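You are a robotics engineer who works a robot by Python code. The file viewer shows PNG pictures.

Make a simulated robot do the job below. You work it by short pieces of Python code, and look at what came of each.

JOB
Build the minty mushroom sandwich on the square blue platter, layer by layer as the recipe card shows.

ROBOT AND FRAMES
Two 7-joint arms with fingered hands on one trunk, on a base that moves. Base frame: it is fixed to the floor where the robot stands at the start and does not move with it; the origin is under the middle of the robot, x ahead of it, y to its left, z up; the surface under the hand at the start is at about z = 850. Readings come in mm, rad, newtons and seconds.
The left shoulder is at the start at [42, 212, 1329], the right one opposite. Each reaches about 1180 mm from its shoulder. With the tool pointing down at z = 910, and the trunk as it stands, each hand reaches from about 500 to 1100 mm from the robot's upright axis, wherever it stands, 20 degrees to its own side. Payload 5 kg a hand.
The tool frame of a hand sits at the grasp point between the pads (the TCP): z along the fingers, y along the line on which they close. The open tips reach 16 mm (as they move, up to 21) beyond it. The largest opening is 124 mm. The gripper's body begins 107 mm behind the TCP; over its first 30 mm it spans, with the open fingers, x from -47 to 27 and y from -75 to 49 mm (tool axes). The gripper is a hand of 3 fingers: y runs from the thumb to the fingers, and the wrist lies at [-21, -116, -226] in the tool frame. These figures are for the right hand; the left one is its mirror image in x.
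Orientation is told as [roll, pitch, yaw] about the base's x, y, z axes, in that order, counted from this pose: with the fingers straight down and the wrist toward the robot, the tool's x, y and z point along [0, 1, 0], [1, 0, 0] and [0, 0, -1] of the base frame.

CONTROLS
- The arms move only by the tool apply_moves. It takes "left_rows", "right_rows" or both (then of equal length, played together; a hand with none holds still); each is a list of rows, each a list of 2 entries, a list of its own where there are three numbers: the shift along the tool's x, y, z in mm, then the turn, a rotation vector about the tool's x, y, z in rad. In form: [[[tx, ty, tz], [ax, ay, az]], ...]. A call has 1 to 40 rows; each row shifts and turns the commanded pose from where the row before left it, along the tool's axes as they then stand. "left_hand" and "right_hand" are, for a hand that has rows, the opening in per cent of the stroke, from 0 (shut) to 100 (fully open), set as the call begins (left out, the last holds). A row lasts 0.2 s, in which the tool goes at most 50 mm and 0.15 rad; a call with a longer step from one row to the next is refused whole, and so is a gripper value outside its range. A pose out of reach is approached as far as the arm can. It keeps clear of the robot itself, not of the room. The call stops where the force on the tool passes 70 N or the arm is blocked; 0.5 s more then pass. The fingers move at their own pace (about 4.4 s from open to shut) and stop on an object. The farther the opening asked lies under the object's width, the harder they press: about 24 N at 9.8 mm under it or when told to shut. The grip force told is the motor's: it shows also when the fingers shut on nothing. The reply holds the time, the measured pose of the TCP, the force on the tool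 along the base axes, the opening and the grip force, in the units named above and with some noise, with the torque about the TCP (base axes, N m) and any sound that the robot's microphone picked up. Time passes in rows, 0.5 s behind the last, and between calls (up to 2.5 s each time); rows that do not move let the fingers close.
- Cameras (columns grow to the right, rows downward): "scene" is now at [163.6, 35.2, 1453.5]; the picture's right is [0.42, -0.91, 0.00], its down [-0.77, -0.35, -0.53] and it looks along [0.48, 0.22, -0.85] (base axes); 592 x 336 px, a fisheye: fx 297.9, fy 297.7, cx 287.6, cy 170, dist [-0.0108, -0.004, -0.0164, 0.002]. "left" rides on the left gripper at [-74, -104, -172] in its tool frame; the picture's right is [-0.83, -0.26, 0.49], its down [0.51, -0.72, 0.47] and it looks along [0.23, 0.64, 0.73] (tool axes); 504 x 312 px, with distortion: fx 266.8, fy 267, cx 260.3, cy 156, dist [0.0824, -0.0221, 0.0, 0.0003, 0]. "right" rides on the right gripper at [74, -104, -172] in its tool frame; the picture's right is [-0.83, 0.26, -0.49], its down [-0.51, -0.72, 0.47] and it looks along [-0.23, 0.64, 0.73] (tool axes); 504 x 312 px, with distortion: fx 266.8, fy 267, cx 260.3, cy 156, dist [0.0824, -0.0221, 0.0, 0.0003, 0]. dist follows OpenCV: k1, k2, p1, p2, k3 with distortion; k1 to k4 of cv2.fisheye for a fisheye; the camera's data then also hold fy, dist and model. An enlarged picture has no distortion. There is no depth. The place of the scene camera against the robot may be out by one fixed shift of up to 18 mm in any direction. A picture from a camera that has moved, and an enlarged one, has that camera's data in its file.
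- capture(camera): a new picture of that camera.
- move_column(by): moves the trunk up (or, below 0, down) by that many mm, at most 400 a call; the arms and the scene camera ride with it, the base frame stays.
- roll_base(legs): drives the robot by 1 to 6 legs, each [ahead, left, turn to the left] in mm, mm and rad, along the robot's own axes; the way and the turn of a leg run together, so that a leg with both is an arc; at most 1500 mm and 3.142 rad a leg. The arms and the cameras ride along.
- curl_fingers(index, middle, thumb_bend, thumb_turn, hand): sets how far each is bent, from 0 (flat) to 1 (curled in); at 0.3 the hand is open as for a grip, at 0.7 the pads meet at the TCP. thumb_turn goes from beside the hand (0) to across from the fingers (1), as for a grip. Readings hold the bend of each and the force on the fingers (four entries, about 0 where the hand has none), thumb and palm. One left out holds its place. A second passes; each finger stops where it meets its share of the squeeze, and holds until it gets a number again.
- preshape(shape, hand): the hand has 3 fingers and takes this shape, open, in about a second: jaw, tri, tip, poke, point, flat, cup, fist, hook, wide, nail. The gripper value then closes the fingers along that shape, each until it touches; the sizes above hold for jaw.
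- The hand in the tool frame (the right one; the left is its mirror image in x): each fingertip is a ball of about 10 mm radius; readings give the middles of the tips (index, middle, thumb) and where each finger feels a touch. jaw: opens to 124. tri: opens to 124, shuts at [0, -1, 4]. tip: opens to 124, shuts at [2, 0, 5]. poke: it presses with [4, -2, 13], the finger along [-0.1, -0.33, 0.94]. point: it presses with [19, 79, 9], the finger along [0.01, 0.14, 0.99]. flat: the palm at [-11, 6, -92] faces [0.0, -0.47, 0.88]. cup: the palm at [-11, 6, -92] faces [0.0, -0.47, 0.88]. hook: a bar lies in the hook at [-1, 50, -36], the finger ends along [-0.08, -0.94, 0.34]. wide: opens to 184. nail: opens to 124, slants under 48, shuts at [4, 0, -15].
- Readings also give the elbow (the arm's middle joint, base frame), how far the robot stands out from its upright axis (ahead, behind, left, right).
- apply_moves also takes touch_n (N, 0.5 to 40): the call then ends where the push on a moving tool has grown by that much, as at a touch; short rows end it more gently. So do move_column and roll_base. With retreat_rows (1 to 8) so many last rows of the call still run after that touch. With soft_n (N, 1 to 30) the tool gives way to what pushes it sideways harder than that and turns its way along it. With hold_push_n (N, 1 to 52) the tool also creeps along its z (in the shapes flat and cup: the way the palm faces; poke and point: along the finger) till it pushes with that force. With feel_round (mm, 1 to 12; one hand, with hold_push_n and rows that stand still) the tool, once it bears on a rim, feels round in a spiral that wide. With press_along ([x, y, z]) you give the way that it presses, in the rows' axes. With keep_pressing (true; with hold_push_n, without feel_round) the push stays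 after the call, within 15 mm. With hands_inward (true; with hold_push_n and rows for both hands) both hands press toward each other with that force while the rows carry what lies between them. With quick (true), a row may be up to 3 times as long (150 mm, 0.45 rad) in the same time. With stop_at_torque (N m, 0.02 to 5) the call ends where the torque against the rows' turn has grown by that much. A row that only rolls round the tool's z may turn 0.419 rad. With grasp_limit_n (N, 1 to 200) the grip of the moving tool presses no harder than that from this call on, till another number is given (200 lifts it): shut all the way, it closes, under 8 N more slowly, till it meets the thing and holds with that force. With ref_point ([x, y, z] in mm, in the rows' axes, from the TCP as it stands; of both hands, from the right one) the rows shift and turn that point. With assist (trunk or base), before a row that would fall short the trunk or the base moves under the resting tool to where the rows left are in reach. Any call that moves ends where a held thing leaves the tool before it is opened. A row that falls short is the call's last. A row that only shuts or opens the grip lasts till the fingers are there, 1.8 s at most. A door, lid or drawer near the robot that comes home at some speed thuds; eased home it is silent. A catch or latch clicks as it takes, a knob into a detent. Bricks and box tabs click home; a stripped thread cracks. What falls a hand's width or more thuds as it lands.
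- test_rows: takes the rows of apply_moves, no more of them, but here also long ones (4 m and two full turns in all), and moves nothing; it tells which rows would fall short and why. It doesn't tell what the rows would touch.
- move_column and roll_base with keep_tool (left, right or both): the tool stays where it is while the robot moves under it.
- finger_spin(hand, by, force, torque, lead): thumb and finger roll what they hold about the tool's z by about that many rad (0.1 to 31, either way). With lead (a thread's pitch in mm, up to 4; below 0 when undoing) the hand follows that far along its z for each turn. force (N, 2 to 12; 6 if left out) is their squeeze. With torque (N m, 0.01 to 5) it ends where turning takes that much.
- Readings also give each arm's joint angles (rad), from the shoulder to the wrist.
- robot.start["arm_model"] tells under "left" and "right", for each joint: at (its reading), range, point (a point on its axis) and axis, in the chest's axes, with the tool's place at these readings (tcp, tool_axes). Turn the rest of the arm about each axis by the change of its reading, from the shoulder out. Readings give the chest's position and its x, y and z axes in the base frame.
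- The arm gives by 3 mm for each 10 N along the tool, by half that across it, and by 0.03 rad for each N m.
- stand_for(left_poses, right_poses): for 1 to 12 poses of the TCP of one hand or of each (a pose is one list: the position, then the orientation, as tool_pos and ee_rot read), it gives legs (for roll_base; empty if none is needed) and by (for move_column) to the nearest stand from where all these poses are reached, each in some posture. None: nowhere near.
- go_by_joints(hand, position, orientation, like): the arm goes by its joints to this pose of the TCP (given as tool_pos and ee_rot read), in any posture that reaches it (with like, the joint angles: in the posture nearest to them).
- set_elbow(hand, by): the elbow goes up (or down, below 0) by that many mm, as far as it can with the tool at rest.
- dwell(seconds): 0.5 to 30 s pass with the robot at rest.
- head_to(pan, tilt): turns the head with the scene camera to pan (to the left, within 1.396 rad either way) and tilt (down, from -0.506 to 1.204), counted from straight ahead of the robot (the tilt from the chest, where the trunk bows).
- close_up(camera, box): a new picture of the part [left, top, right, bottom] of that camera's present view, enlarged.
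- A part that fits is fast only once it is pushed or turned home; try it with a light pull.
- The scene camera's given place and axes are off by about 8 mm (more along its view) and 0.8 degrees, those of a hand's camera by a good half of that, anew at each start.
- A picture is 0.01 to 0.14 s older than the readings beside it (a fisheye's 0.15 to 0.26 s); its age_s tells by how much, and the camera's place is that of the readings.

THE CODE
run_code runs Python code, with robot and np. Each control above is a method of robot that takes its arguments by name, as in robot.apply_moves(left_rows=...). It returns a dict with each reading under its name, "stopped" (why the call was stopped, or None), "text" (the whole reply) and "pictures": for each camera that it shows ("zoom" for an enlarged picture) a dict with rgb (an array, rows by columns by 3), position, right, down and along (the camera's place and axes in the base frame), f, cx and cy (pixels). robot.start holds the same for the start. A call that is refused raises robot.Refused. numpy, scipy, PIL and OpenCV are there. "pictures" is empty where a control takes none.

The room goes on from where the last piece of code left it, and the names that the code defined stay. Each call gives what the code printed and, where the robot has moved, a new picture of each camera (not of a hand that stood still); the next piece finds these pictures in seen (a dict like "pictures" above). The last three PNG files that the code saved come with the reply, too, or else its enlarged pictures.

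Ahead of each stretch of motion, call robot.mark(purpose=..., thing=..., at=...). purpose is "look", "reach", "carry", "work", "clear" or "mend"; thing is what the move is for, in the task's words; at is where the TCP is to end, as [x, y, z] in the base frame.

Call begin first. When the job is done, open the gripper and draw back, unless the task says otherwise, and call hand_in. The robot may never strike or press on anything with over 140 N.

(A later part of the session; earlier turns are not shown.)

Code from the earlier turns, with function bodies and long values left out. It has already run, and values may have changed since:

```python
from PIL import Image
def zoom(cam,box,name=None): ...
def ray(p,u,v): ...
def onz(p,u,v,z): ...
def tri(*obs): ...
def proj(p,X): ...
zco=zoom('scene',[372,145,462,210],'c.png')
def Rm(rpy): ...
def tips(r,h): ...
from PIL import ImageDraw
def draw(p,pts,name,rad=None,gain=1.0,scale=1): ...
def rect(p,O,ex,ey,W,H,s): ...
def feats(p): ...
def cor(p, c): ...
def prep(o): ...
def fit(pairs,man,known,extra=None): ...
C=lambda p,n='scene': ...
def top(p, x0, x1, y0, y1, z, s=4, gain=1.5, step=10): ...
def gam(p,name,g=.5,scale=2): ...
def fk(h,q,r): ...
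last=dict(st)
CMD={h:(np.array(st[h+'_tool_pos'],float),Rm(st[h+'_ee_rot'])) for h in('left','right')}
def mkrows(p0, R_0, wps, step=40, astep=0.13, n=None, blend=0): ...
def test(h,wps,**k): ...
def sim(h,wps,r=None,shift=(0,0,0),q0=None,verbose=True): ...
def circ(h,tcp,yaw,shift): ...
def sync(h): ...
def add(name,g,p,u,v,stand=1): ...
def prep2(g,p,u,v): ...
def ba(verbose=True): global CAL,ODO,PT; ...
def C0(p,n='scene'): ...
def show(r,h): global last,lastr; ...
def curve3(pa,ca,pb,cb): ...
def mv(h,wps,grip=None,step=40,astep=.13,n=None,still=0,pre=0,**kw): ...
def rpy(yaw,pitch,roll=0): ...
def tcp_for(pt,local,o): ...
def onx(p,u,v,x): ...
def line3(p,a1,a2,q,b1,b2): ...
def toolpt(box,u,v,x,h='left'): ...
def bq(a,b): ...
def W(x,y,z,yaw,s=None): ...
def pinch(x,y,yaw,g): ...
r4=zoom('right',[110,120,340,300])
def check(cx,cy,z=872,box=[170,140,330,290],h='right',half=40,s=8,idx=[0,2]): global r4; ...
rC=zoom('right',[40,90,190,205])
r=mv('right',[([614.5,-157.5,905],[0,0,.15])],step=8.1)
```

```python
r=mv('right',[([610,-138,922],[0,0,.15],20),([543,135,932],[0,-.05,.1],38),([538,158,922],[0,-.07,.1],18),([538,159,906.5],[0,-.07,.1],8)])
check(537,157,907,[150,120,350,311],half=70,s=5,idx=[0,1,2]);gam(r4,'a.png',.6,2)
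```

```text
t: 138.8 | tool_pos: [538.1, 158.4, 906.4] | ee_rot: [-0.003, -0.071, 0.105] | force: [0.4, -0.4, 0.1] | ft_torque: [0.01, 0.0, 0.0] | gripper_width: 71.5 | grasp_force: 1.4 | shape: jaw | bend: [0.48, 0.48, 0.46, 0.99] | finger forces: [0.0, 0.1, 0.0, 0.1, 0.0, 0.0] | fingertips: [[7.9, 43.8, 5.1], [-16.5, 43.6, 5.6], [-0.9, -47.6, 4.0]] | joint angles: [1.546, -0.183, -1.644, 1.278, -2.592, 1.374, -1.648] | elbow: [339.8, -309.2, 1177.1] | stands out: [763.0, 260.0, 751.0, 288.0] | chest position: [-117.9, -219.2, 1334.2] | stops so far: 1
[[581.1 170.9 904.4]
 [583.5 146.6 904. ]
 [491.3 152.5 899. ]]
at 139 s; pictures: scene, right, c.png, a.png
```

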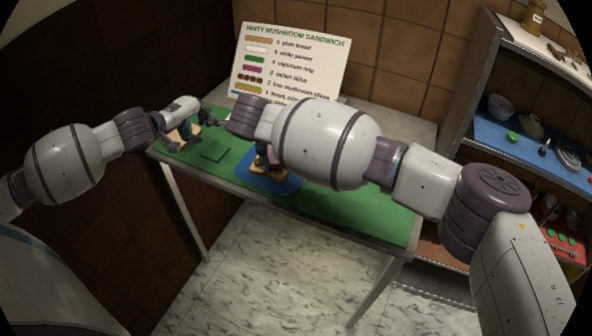

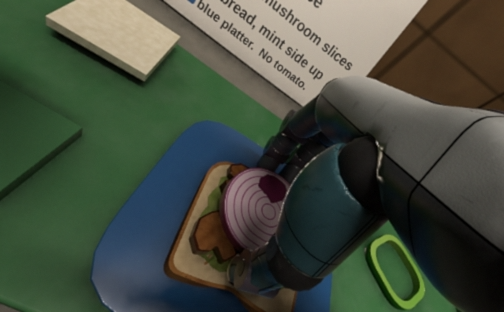

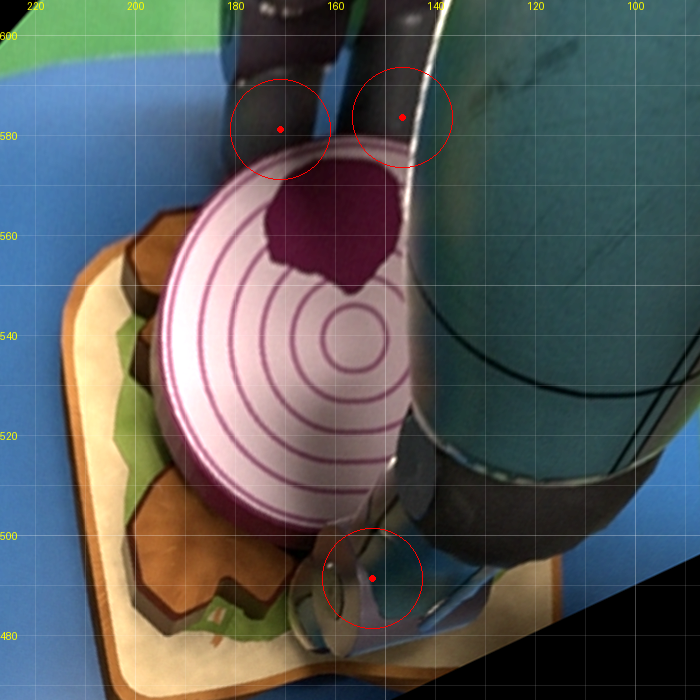

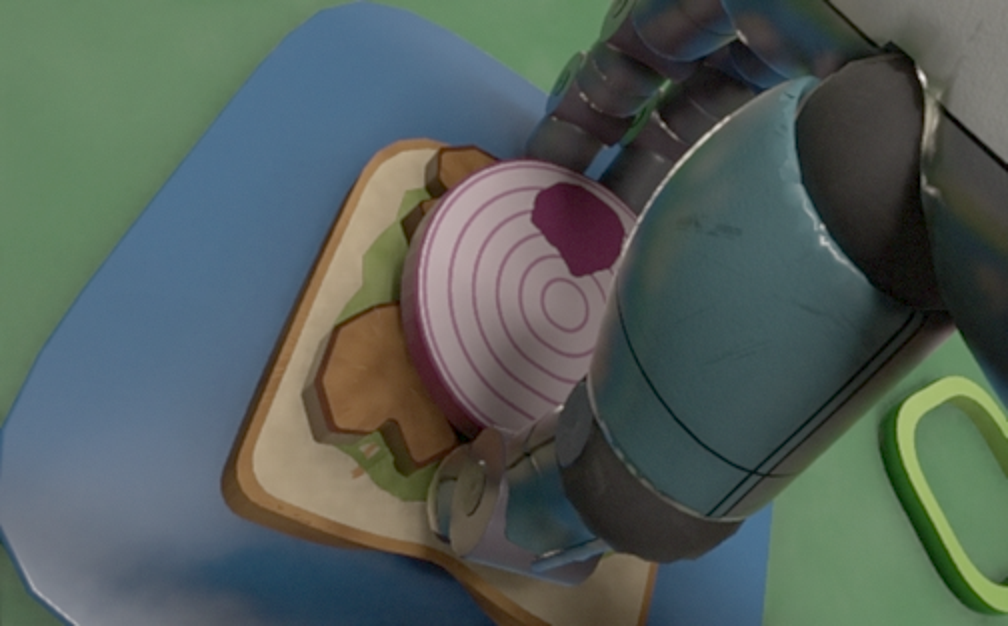

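```python
robot.mark(purpose='clear',thing='onion slice',at=[538,159,936])
r=mv('right',[([538,159,936],[0,-.07,.1],15)],grip=71,pre=1,grasp_limit_n=10)
check(537,157,904,[130,120,350,311],half=70,s=5,idx=[0,1,2]);gam(r4,'a.png',.6,2)
Image.fromarray(np.hstack([np.array(top(p,550,660,-88,22,870,5,gain=1.6)) for p in(C0(zco),C(rC,'right'))])).save('b.png')
print(C(rC,'right')['position'],C0(zco)['position'])
```

```text
t: 140.5 | tool_pos: [539.5, 159.9, 935.5] | ee_rot: [-0.002, -0.071, 0.103] | force: [1.2, 0.3, -0.1] | ft_torque: [-0.01, -0.01, 0.0] | gripper_width: 89.0 | grasp_force: 0.0 | shape: jaw | bend: [0.42, 0.42, 0.42, 0.99] | finger forces: [0.0, 0.1, 0.0, 0.0, 0.1, 0.1] | fingertips: [[9.6, 53.5, 4.9], [-16.3, 54.2, 5.2], [-0.1, -55.5, 4.4]] | joint angles: [1.569, -0.176, -1.609, 1.311, -2.576, 1.412, -1.665] | elbow: [341.4, -310.4, 1189.4] | stands out: [767.0, 260.0, 751.0, 288.0] | chest position: [-117.0, -218.9, 1335.1] | stops so far: 1
[[591.9 175.  934.4]
 [595.3 149.3 934.2]
 [484.8 154.1 927.2]]
[ 497.8  -99.2 1085.8] [ 174.1   45.  1457.1]
at 140 s; pictures: scene, right, c.png, a.png, b.png
```

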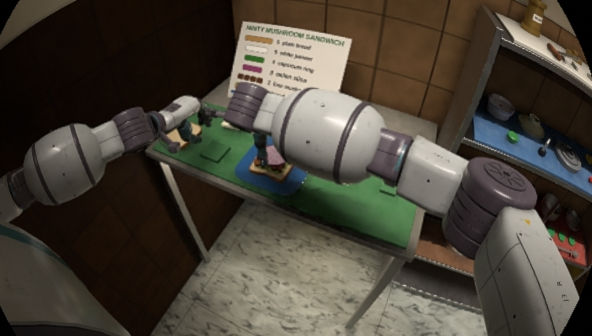

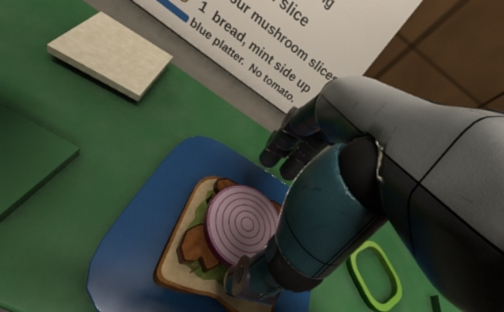

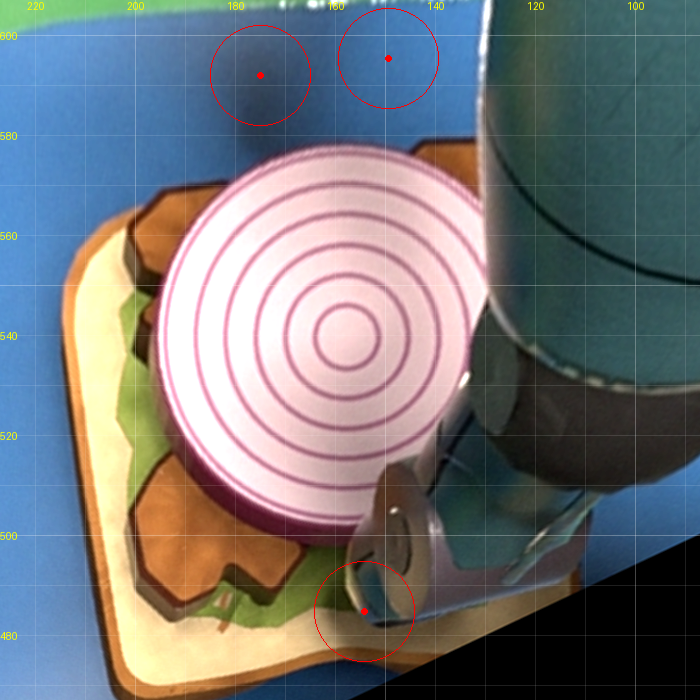

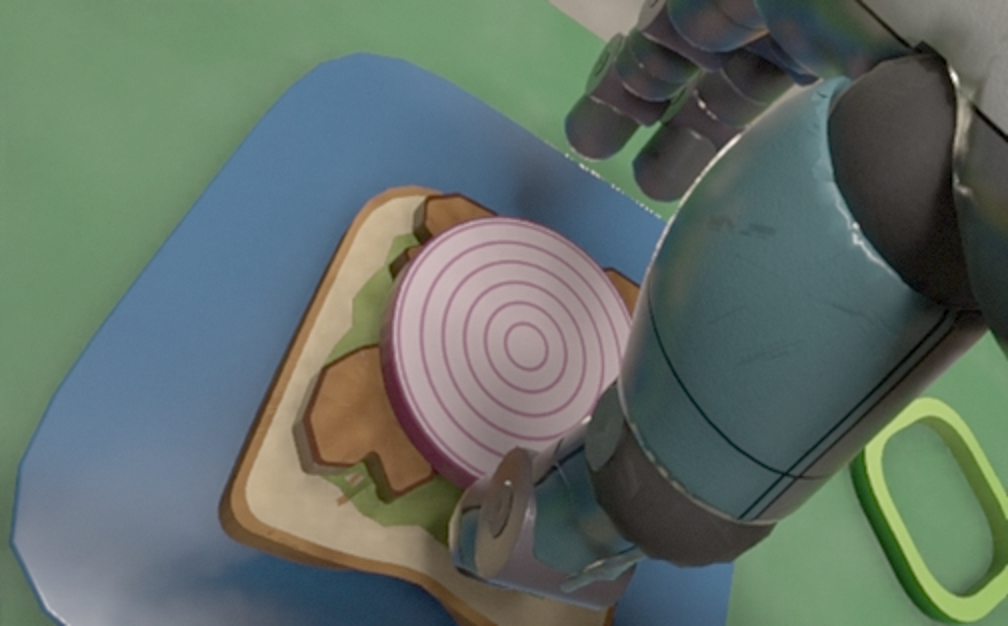

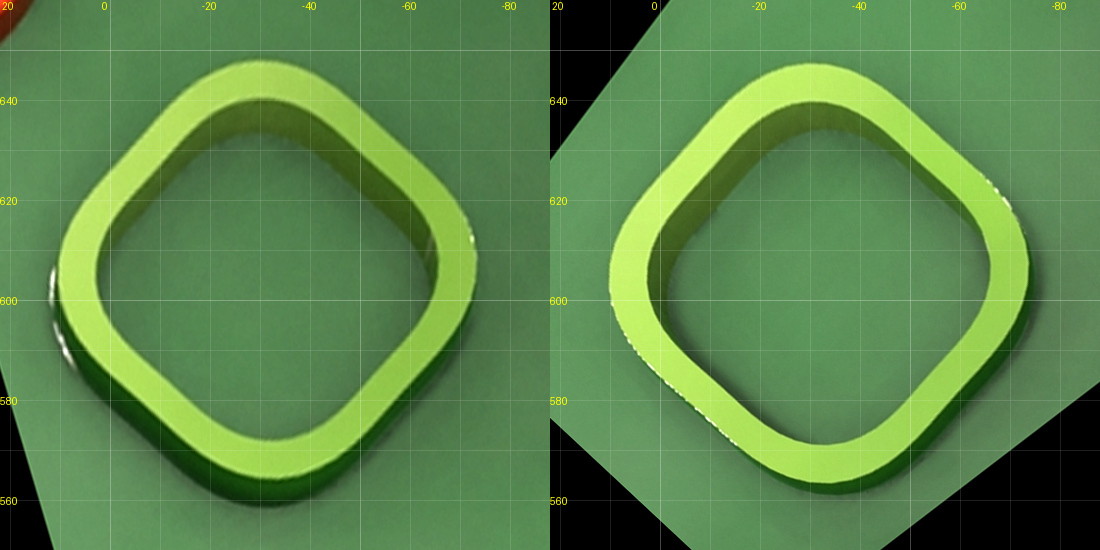

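```python
robot.mark(purpose='reach',thing='capsicum ring',at=[631,-10,857])
r=robot.preshape(shape='nail',hand='right');show(r,'right')
r=mv('right',[W(590,70,935,.5,24),W(627.7,-8,893,.82,22)],grip=15)
check(615,-22,870,[150,140,330,311],half=55,s=6);gam(r4,'a.png',.6,2)
s6=zoom('scene',[228,110,318,200]);gam(s6,'b.png',.6,1)
```

```text
t: 141.4 | tool_pos: [539.4, 159.9, 935.2] | ee_rot: [-0.003, -0.071, 0.103] | force: [0.3, -0.6, 0.7] | ft_torque: [0.04, 0.03, 0.01] | gripper_width: 117.4 | grasp_force: 0.0 | shape: nail | bend: [0.31, 0.92, 0.34, 0.98] | finger forces: [0.1, 0.0, 0.0, 0.0, 0.0, 0.1] | fingertips: [[0.9, 70.2, 3.5], [-12.6, -3.8, -54.7], [-0.1, -71.7, 1.8]] | joint angles: [1.569, -0.176, -1.609, 1.309, -2.576, 1.414, -1.665] | elbow: [341.4, -310.4, 1189.4] | stands out: [760.0, 260.0, 751.0, 288.0] | chest position: [-117.0, -218.8, 1335.1] | stops so far: 1
t: 144.1 | tool_pos: [630.7, -10.0, 876.7] | ee_rot: [-0.003, -0.028, 0.824] | force: [0.6, -0.1, -0.4] | ft_torque: [0.07, 0.03, 0.01] | gripper_width: 23.6 | grasp_force: 0.1 | shape: nail | bend: [0.73, 0.93, 0.5, 1.0] | finger forces: [0.1, 0.0, 0.1, 0.0, 0.0, 0.0] | fingertips: [[4.6, 19.0, -14.6], [-13.3, -3.6, -57.9], [3.2, -24.8, -17.0]] | joint angles: [1.597, 0.206, -1.658, 1.328, -2.112, 0.749, -2.649] | elbow: [354.2, -495.9, 1194.5] | stands out: [827.0, 260.0, 751.0, 356.0] | chest position: [-116.6, -219.0, 1334.8] | stops so far: 1
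[[639.9   6.8 891.8]
 [636.8 -22.7 934.5]
 [611.2 -26.3 893. ]]
at 144 s; pictures: scene, right, c.png, a.png, b.png
```

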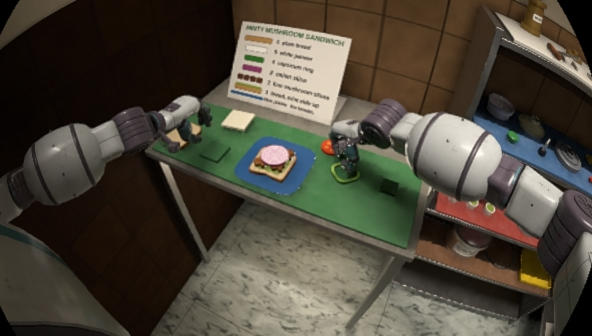

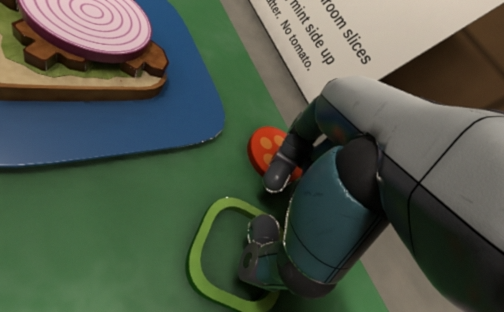

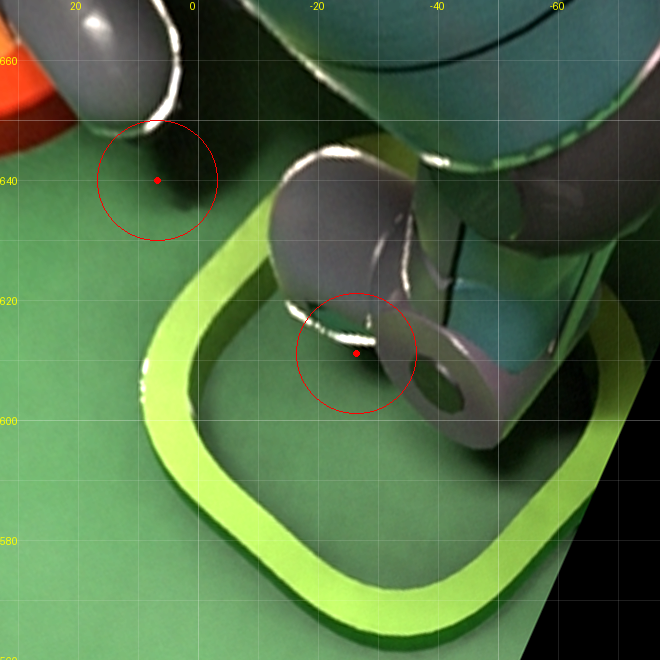

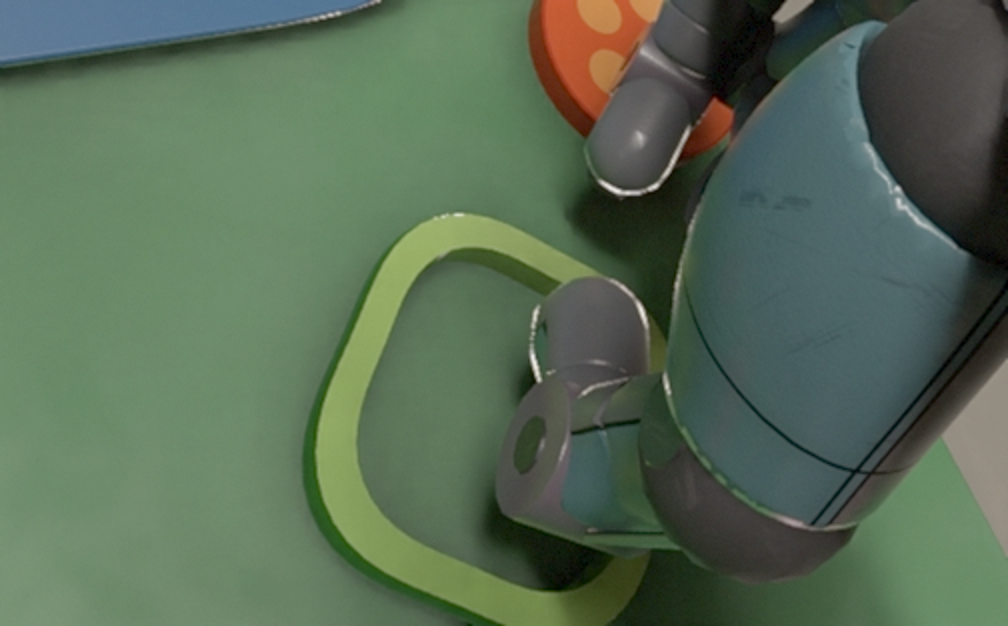

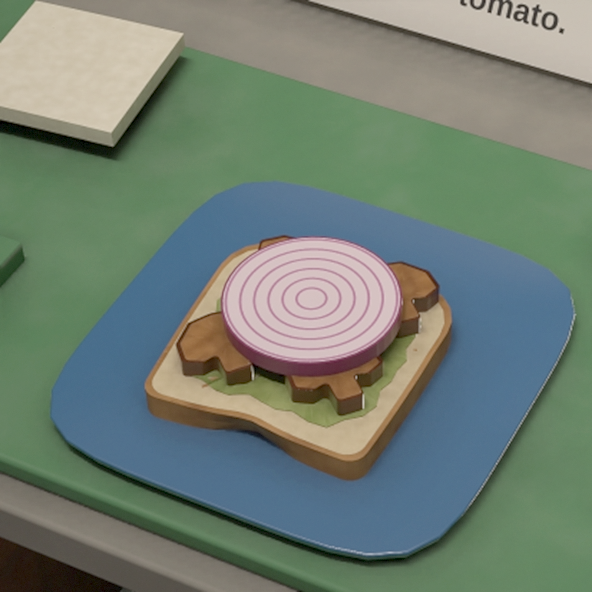

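```python
pinch(628,-8.2,.82,3)
gam(zoom('scene',[322,145,372,195]),'b.png',.6,1)
```

```text
t: 145.0 | tool_pos: [631.3, -9.0, 858.6] | ee_rot: [-0.002, -0.029, 0.821] | force: [0.0, -0.3, 2.0] | ft_torque: [0.08, -0.02, 0.03] | gripper_width: 20.0 | grasp_force: 0.2 | shape: nail | bend: [0.73, 0.93, 0.5, 1.0] | finger forces: [0.1, 0.0, 0.0, 0.1, 0.0, 0.0] | fingertips: [[4.6, 19.0, -14.6], [-12.9, -4.6, -57.1], [3.5, -20.4, -16.6]] | joint angles: [1.574, 0.197, -1.667, 1.304, -2.126, 0.726, -2.651] | elbow: [356.1, -491.8, 1185.7] | stands out: [827.0, 260.0, 751.0, 352.0] | chest position: [-116.9, -218.9, 1334.8] | stops so far: 1
mid [627.5  -7.1 874.2]
t: 145.6 | tool_pos: [631.1, -9.0, 858.1] | ee_rot: [-0.001, -0.032, 0.82] | force: [-0.4, 0.0, 2.8] | mean force: [-0.39, -0.31, 2.45] | ft_torque: [0.1, -0.07, -0.02] | gripper_width: 18.6 | grasp_force: 0.1 | shape: nail | bend: [0.73, 0.93, 0.5, 1.0] | finger forces: [1.3, 0.0, 0.0, 0.0, 0.0, 0.1] | fingertips: [[5.1, 19.0, -14.4], [-12.9, -4.6, -57.1], [3.5, -20.4, -16.6]] | touch: [[9.9, 12.6, -3.3], -, -] | joint angles: [1.573, 0.197, -1.667, 1.304, -2.131, 0.723, -2.648] | elbow: [354.4, -489.3, 1185.2] | stands out: [827.0, 260.0, 751.0, 352.0] | chest position: [-117.2, -219.0, 1334.9] | stops so far: 1
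[[640.    8.  873.1]
 [614.3 -21.9 874. ]]
t: 147.9 | tool_pos: [630.7, -9.6, 856.2] | ee_rot: [-0.001, -0.027, 0.823] | force: [1.4, -0.1, 4.9] | mean force: [1.23, 0.54, 3.2] | ft_torque: [0.05, 0.06, -0.04] | gripper_width: 4.2 | grasp_force: 2.7 | shape: nail | bend: [0.75, 0.98, 0.5, 1.0] | finger forces: [3.8, 0.0, 0.1, 0.0, 0.0, 0.1] | fingertips: [[5.8, 9.8, -15.5], [-13.2, -3.4, -66.4], [2.8, -14.2, -17.5]] | touch: [[10.4, 4.3, -6.1], -, -] | joint angles: [1.573, 0.195, -1.667, 1.3, -2.128, 0.724, -2.649] | elbow: [354.4, -491.3, 1184.2] | stands out: [825.0, 260.0, 751.0, 352.0] | chest position: [-117.1, -218.9, 1334.8] | stops so far: 1
[[632.8   1.2 872. ]
 [618.7 -18.4 873.3]]
at 148 s; pictures: scene, right, a.png, b.png
```

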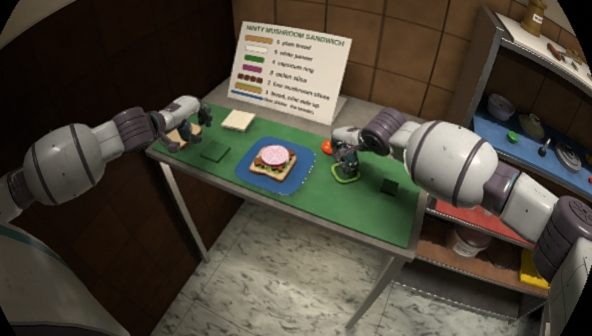

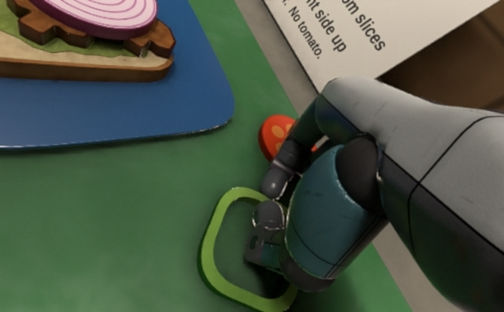

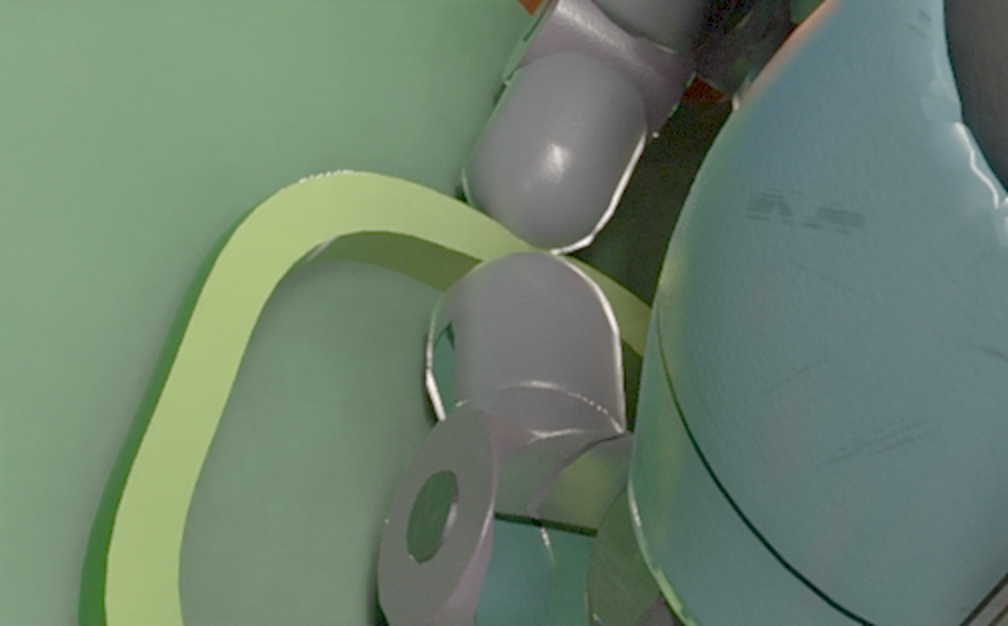

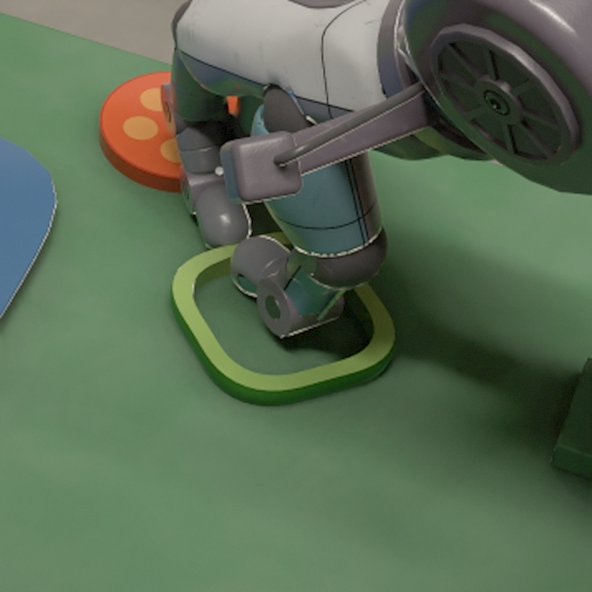

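```python
robot.mark(purpose='carry',thing='capsicum ring',at=[565,180,901])
p,R=CMD['right'];o=last['right_ee_rot']
r=mv('right',[(p+[-1,-1,24],[0,-.1,.823])],step=8.1)
print(tips(last,'right'))
gam(zoom('right',[185,160,325,311]),'a.png',.55,2);gam(zoom('scene',[322,140,372,190]),'b.png',.6,1)
```

```text
t: 149.0 | tool_pos: [629.5, -10.0, 878.8] | ee_rot: [0.004, -0.096, 0.818] | force: [-0.9, 0.7, 0.2] | ft_torque: [0.01, -0.03, 0.02] | gripper_width: 2.4 | grasp_force: 0.2 | shape: nail | bend: [0.75, 0.94, 0.5, 1.0] | finger forces: [0.0, 0.0, 0.0, 0.0, 0.1, 0.0] | fingertips: [[6.0, 9.6, -14.4], [-13.6, -4.5, -59.0], [2.4, -13.8, -15.9]] | joint angles: [1.574, 0.239, -1.646, 1.375, -2.201, 0.698, -2.587] | elbow: [352.5, -509.0, 1185.3] | stands out: [824.0, 260.0, 751.0, 370.0] | chest position: [-116.8, -218.8, 1334.7] | stops so far: 1
[[630.8   0.  894.1]
 [632.7 -26.9 937. ]
 [617.4 -19.5 893.3]]
at 149 s; pictures: scene, right, a.png, b.png
```

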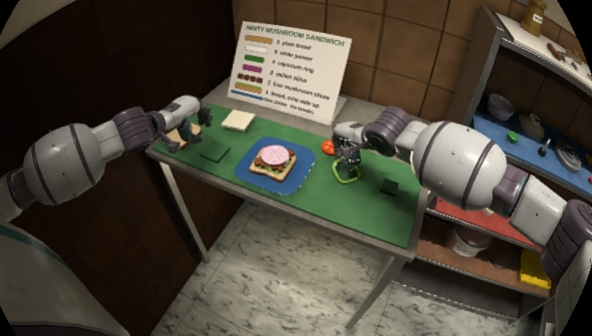

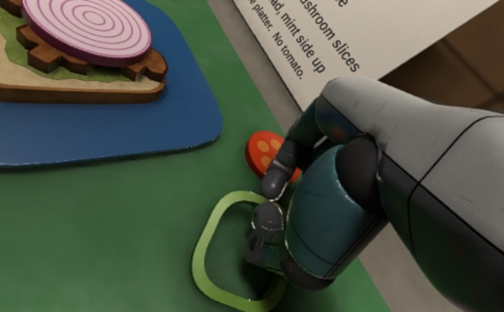

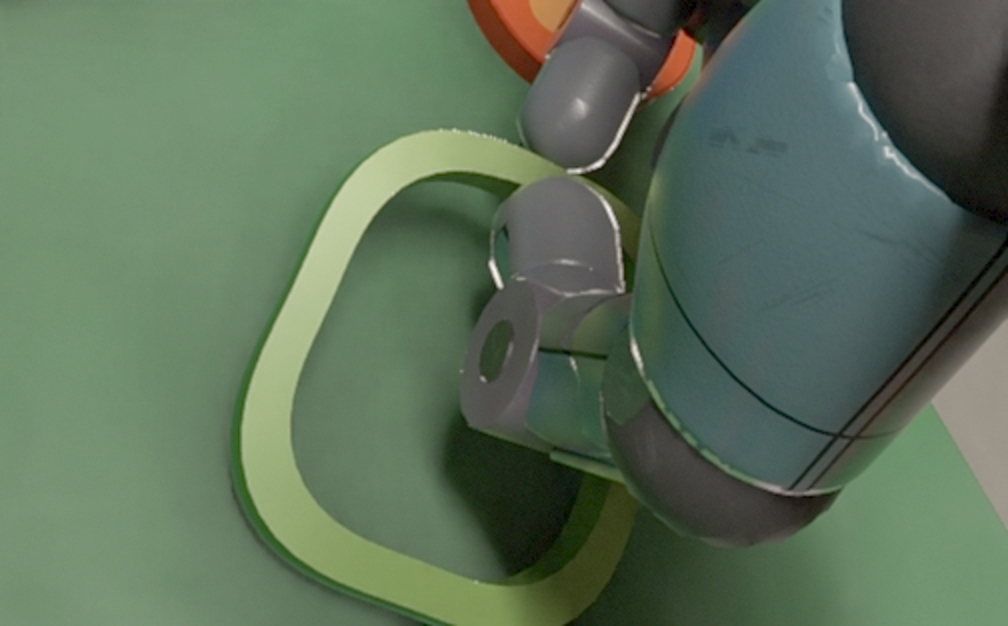

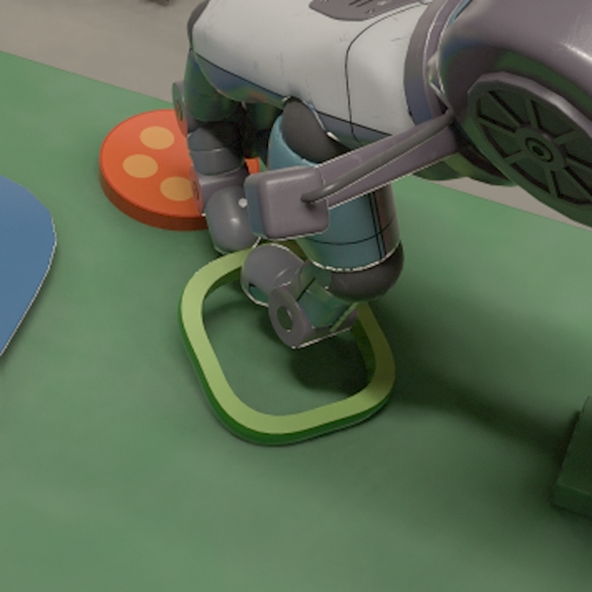

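```python
nm=[4.2,-2,-15.2]
def W(x,y,z,yaw,s=None,ph=-.025):
    o=[0,ph,yaw];return (tcp_for([x,y,z],nm,o),o) if s is None else (tcp_for([x,y,z],nm,o),o,s)
r=mv('right',[W(612,-20,940,.82,10,-.35)])
print(tips(last,'right'))
r5=zoom('right',[150,160,325,311]);gam(r5,'a.png',.55,2);s5=zoom('scene',[315,130,375,190]);gam(s5,'b.png',.6,1)
```

```text
t: 150.3 | tool_pos: [620.2, -17.1, 919.0] | ee_rot: [0.001, -0.314, 0.817] | force: [-0.5, -0.4, -0.9] | ft_torque: [-0.03, -0.02, 0.01] | gripper_width: 5.0 | grasp_force: 0.1 | shape: nail | bend: [0.74, 0.93, 0.51, 1.0] | finger forces: [0.0, 0.1, 0.1, 0.0, 0.1, 0.0] | fingertips: [[6.1, 12.6, -14.7], [-13.8, -4.4, -57.0], [3.2, -12.6, -16.2]] | joint angles: [1.497, 0.351, -1.552, 1.553, -2.508, 0.62, -2.407] | elbow: [331.4, -560.8, 1160.0] | stands out: [811.0, 260.0, 750.0, 418.0] | chest position: [-117.1, -219.3, 1334.8] | stops so far: 1 | stopped in row 5 (right hand): the held thing left the tool; the commanded pose is now the measured one
[[620.9  -7.5 936.9]
 [615.4 -42.5 971.8]
 [606.3 -27.3 930.5]]
at 150 s; pictures: scene, right, a.png, b.png
```

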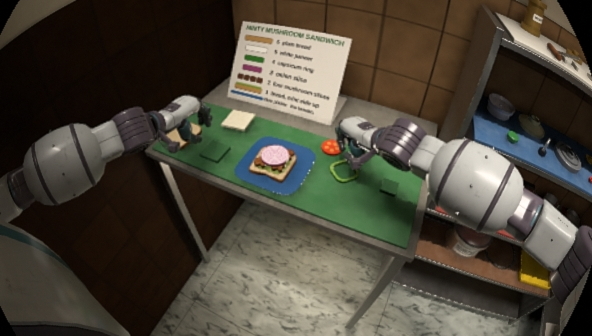

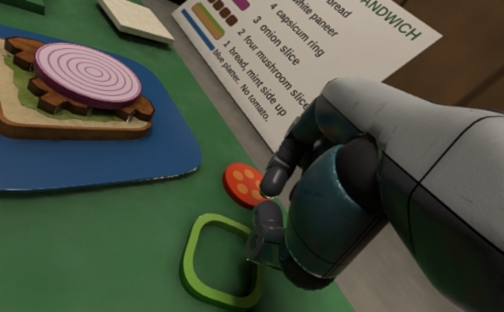

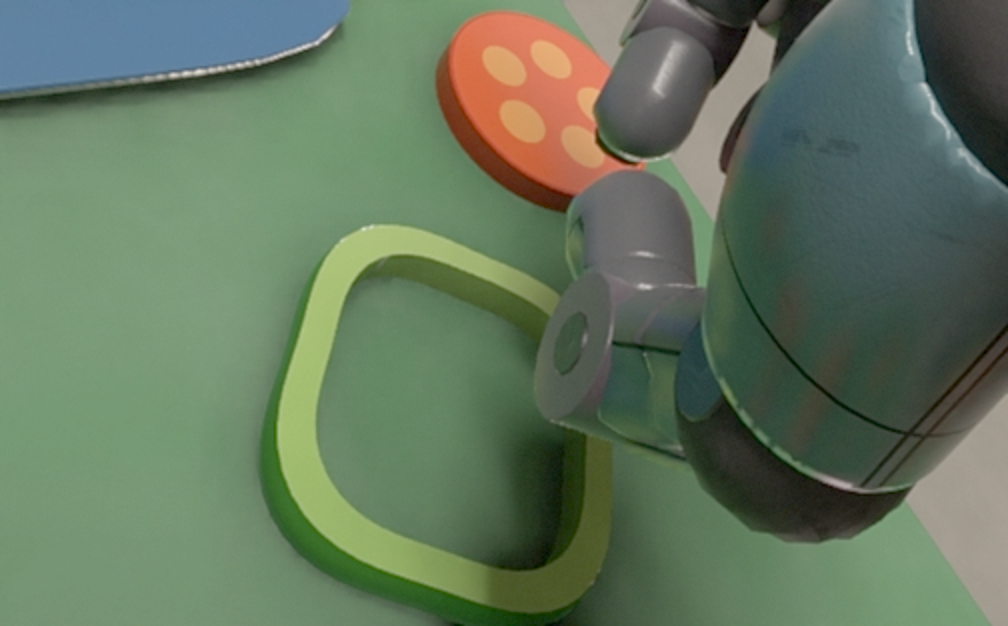

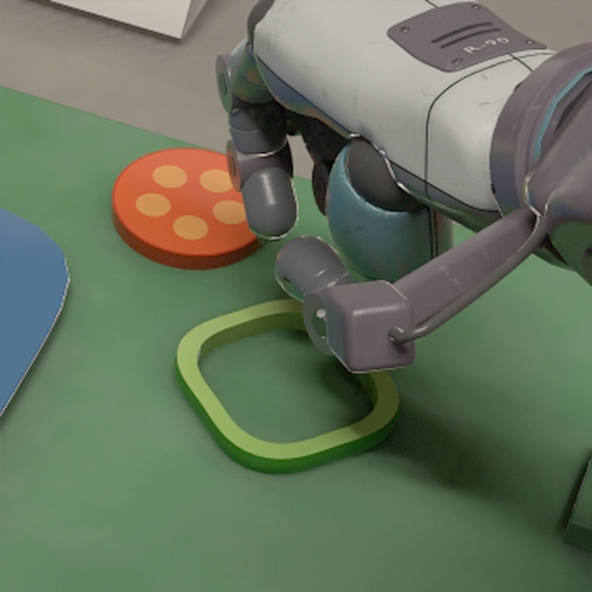

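```python
Image.fromarray(np.hstack([np.array(top(p,545,655,-88,22,870,5,gain=1.6)) for p in(C(s5,'scene1'),C(r5,'right'))])).save('b.png')
gam(zoom('right',[240,170,300,230]),'a.png',.5,2)
```

```text
at 150 s; pictures: b.png, a.png
```

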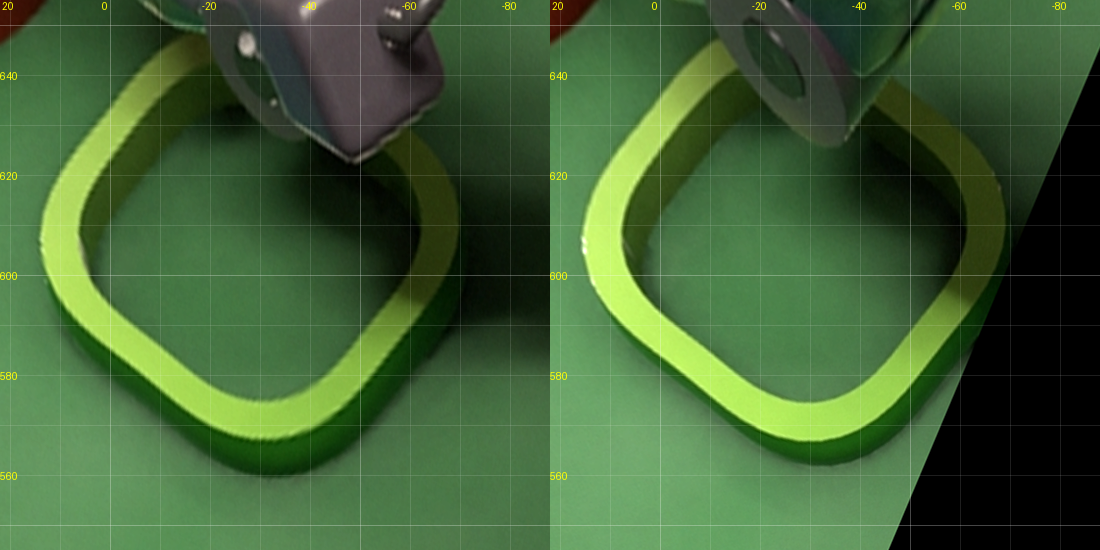

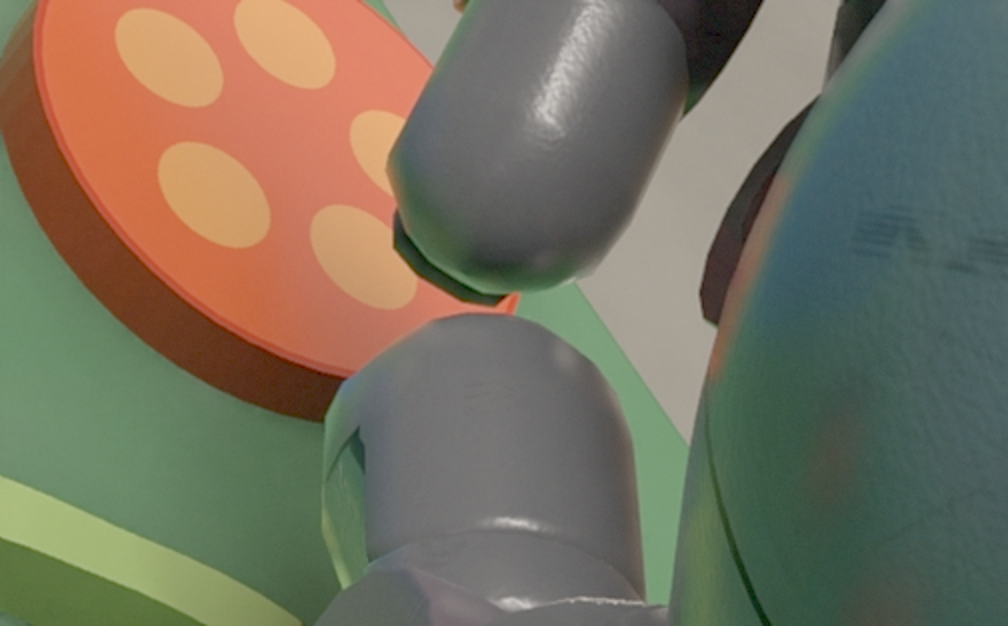

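```python
robot.mark(purpose='mend',thing='capsicum ring: grip anew at its corner',at=[650,-28,857])
r=mv('right',[W(646.8,-23.6,890,.12,20,-.06)],grip=14,astep=.14,grasp_limit_n=10)
check(625,-25,870,[150,140,330,311],half=55,s=6)
r=mv('right',[W(646.8,-23.6,872.5,.12,9,-.06)])
r=mv('right',[],still=2,hold_push_n=5);print(tips(last,'right'))
r=mv('right',[],grip=0,still=5,hold_push_n=4,grasp_limit_n=6);print(tips(last,'right'))
gam(zoom('right',[215,160,315,260]),'a.png',.45,2)
```

```text
t: 152.0 | tool_pos: [651.2, -27.2, 875.2] | ee_rot: [0.0, -0.061, 0.116] | force: [0.1, -1.3, 0.0] | ft_torque: [-0.02, 0.03, -0.01] | gripper_width: 15.7 | grasp_force: 0.1 | shape: nail | bend: [0.73, 0.93, 0.5, 1.0] | finger forces: [0.0, 0.0, 0.0, 0.1, 0.1, 0.1] | fingertips: [[5.1, 18.6, -15.4], [-13.8, -4.4, -57.0], [3.6, -19.9, -17.0]] | joint angles: [1.47, 0.143, -1.508, 1.36, -2.63, 1.21, -1.887] | elbow: [339.9, -464.5, 1143.2] | stands out: [859.0, 260.0, 751.0, 322.0] | chest position: [-117.5, -218.4, 1334.4] | stops so far: 1
[[668.1 -20.1 891.7]
 [645.  -41.8 931.8]
 [630.  -26.  891. ]]
t: 152.8 | tool_pos: [651.1, -26.6, 858.0] | ee_rot: [-0.001, -0.061, 0.118] | force: [-0.3, -0.4, 1.3] | ft_torque: [0.01, 0.01, -0.02] | gripper_width: 16.0 | grasp_force: 0.1 | shape: nail | bend: [0.73, 0.93, 0.5, 1.0] | finger forces: [0.0, 0.0, 0.1, 0.0, 0.0, 0.0] | fingertips: [[5.1, 18.6, -15.4], [-13.8, -4.4, -57.0], [3.6, -19.9, -17.0]] | joint angles: [1.454, 0.138, -1.52, 1.339, -2.646, 1.185, -1.881] | elbow: [340.4, -459.3, 1135.5] | stands out: [859.0, 260.0, 751.0, 319.0] | chest position: [-117.2, -218.1, 1334.4] | stops so far: 1
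t: 153.4 | tool_pos: [651.2, -25.3, 857.3] | ee_rot: [0.0, -0.061, 0.118] | force: [-0.4, -1.4, 4.3] | mean force: [-0.88, -0.24, 3.28] | ft_torque: [0.03, 0.1, -0.01] | gripper_width: 16.5 | grasp_force: 0.1 | shape: nail | bend: [0.73, 0.93, 0.5, 1.0] | finger forces: [0.1, 0.0, 0.1, 0.1, 4.7, 0.1] | fingertips: [[5.1, 18.6, -15.4], [-13.8, -4.4, -57.0], [2.8, -20.7, -16.8]] | touch: [-, -, [2.2, -20.8, -5.9]] | joint angles: [1.454, 0.136, -1.52, 1.332, -2.644, 1.182, -1.883] | elbow: [338.0, -461.0, 1135.7] | stands out: [859.0, 260.0, 751.0, 318.0] | chest position: [-118.6, -218.2, 1334.1] | stops so far: 1
[[668.1 -18.2 873.8]
 [645.  -39.9 913.9]
 [629.3 -25.1 872.8]]
t: 155.8 | tool_pos: [651.2, -27.7, 857.7] | ee_rot: [-0.001, -0.063, 0.119] | force: [0.2, 0.2, 4.4] | mean force: [1.12, 0.14, 3.56] | ft_torque: [0.04, -0.01, 0.01] | gripper_width: 1.5 | grasp_force: 6.3 | shape: nail | bend: [0.75, 1.0, 0.51, 1.0] | finger forces: [2.0, 0.1, 0.0, 0.0, 0.1, 0.1] | fingertips: [[6.6, 8.7, -15.0], [-11.9, -3.6, -70.0], [2.8, -13.3, -16.9]] | touch: [[12.2, 3.3, -4.5], -, -] | joint angles: [1.454, 0.138, -1.522, 1.335, -2.646, 1.182, -1.88] | elbow: [338.3, -459.5, 1134.1] | stands out: [851.0, 260.0, 751.0, 319.0] | chest position: [-118.3, -218.9, 1334.6] | stops so far: 1
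[[658.1 -20.2 873.2]
 [644.7 -40.4 927.3]
 [636.6 -26.6 873.7]]
at 156 s; pictures: scene, right, c.png, a.png
```

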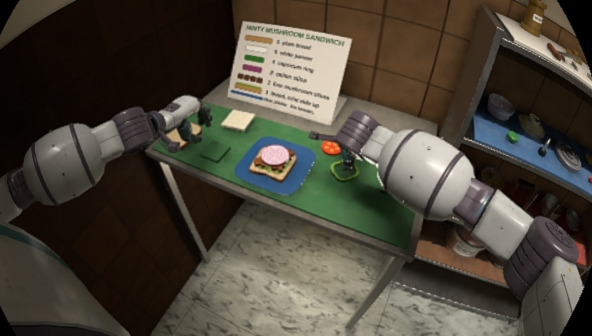

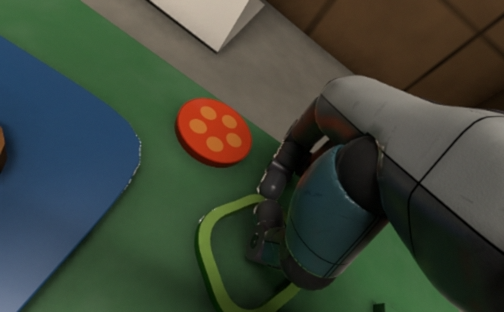

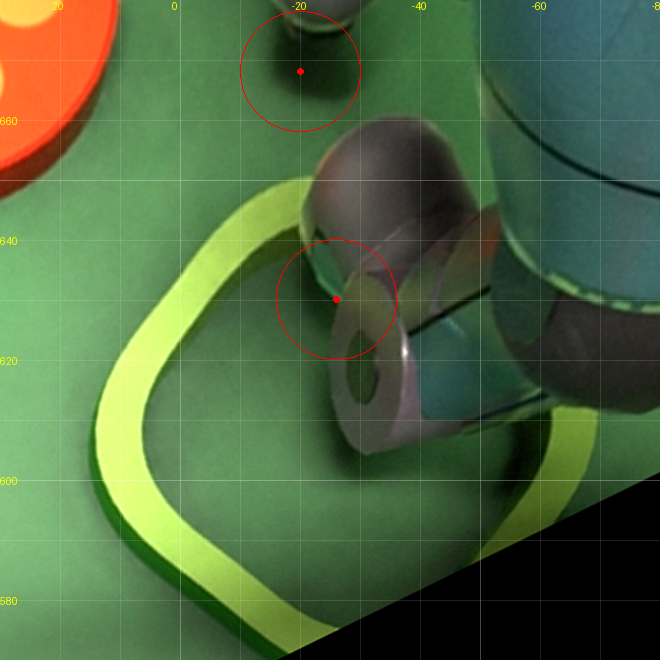

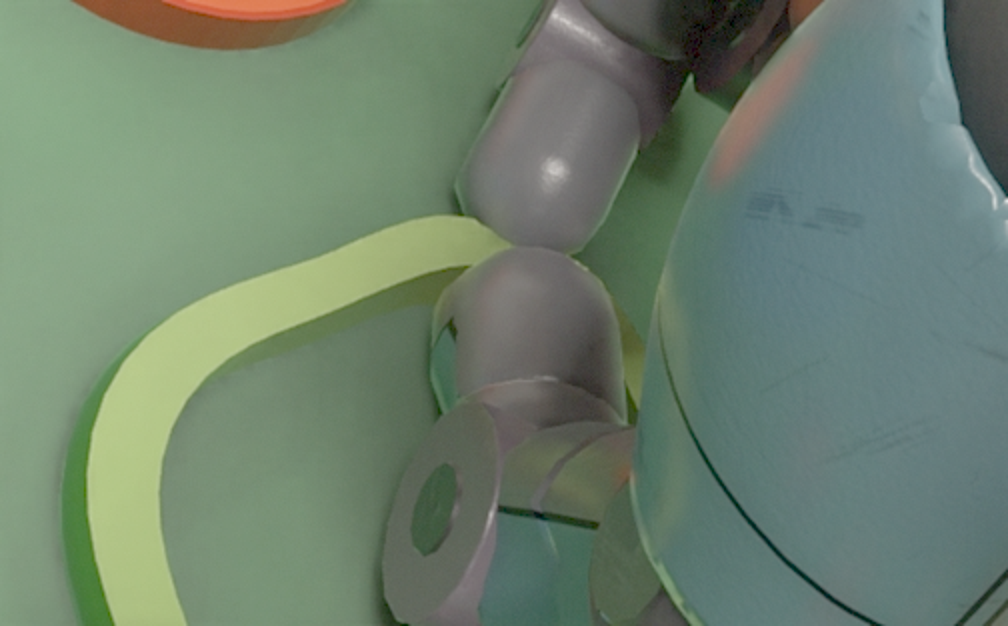

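```python
robot.mark(purpose='carry',thing='capsicum ring',at=[568,183,901])
nm=[4.7,-2.3,-16]
wps=[]
for a in np.radians([10,20,30,40]):
    wps.append(W(568+79.4*np.cos(a)+6*a,-29+5.6*np.cos(a),873.5+79.4*np.sin(a),.12,11,-.06-.7*a))
r=mv('right',wps)
print(tips(last,'right'))
r5=zoom('right',[150,160,325,311]);gam(r5,'a.png',.55,2);s5=zoom('scene',[310,130,375,195]);gam(s5,'b.png',.6,1)
```

```text
t: 158.2 | tool_pos: [644.2, -27.7, 910.1] | ee_rot: [0.0, -0.545, 0.118] | force: [0.8, 0.0, -0.8] | ft_torque: [0.0, 0.01, -0.05] | gripper_width: 0.4 | grasp_force: 6.0 | shape: nail | bend: [0.75, 1.0, 0.51, 1.0] | finger forces: [0.0, 0.0, 0.0, 0.0, 0.0, 0.1] | fingertips: [[6.0, 8.1, -14.9], [-11.6, -2.6, -71.0], [2.8, -13.3, -16.9]] | joint angles: [1.965, -0.026, -2.335, 1.578, -2.852, 1.192, -0.871] | elbow: [379.2, -391.3, 1342.1] | stands out: [819.0, 260.0, 751.0, 289.0] | chest position: [-116.9, -218.8, 1333.2] | stops so far: 1
[[642.7 -21.8 927. ]
 [606.8 -43.8 969.5]
 [623.9 -27.3 917.7]]
at 158 s; pictures: scene, right, a.png, b.png
```

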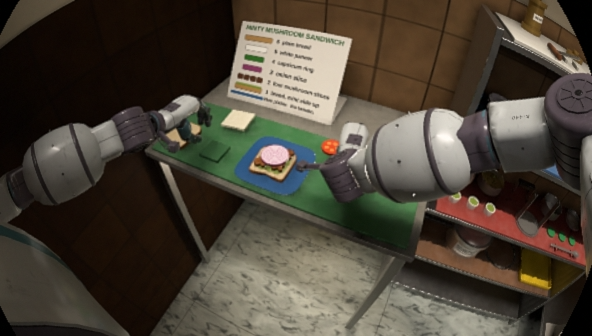

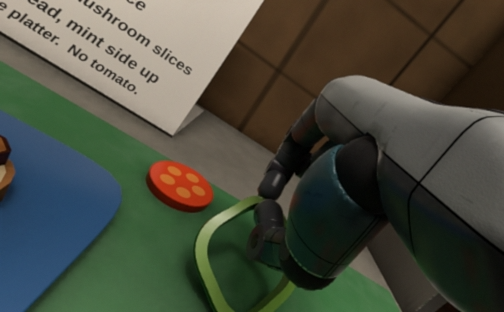

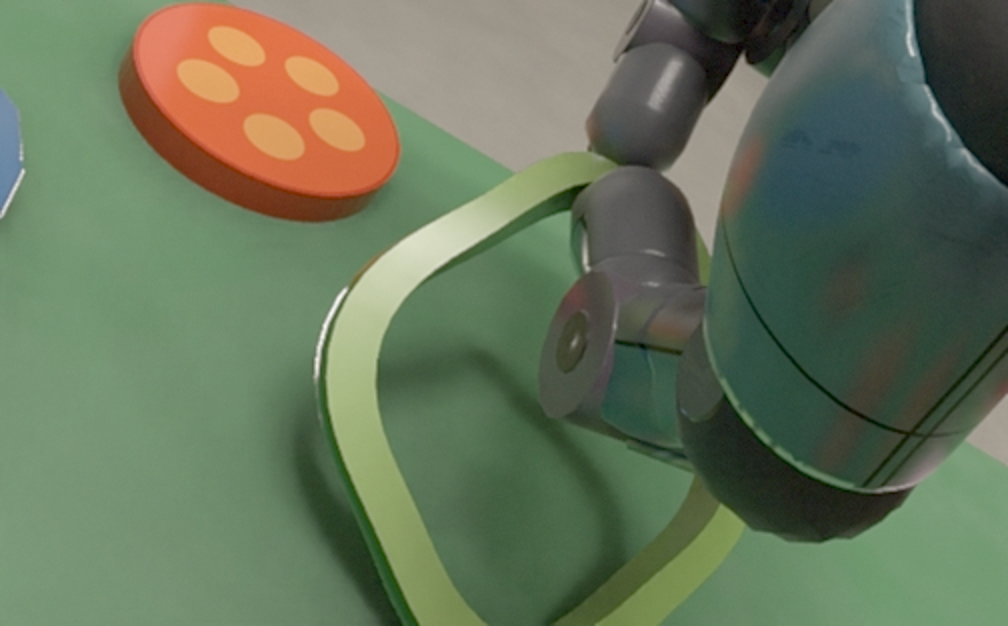

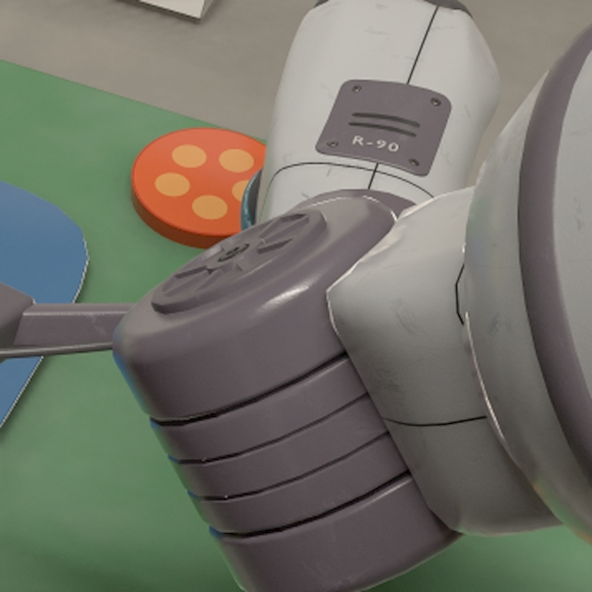

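```python
import inspect
print(CMD)
ps=robot.capture(camera='scene')['pictures']['scene']
pr=robot.capture(camera='right')['pictures']['right']
gam(ps,'a.png',0.8,2); gam(pr,'b.png',0.8,2)
```

```text
{'left': (array([470., 350., 965.]), array([[-0.2,  0.9,  0.4],
       [ 1. ,  0.1,  0.1],
       [ 0. ,  0.4, -0.9]])), 'right': (array([643.8, -28.1, 912.1]), array([[-0.1,  0.8,  0.5],
       [ 1. ,  0.1,  0.1],
       [-0. ,  0.5, -0.9]]))}
at 158 s; pictures: a.png, b.png
```

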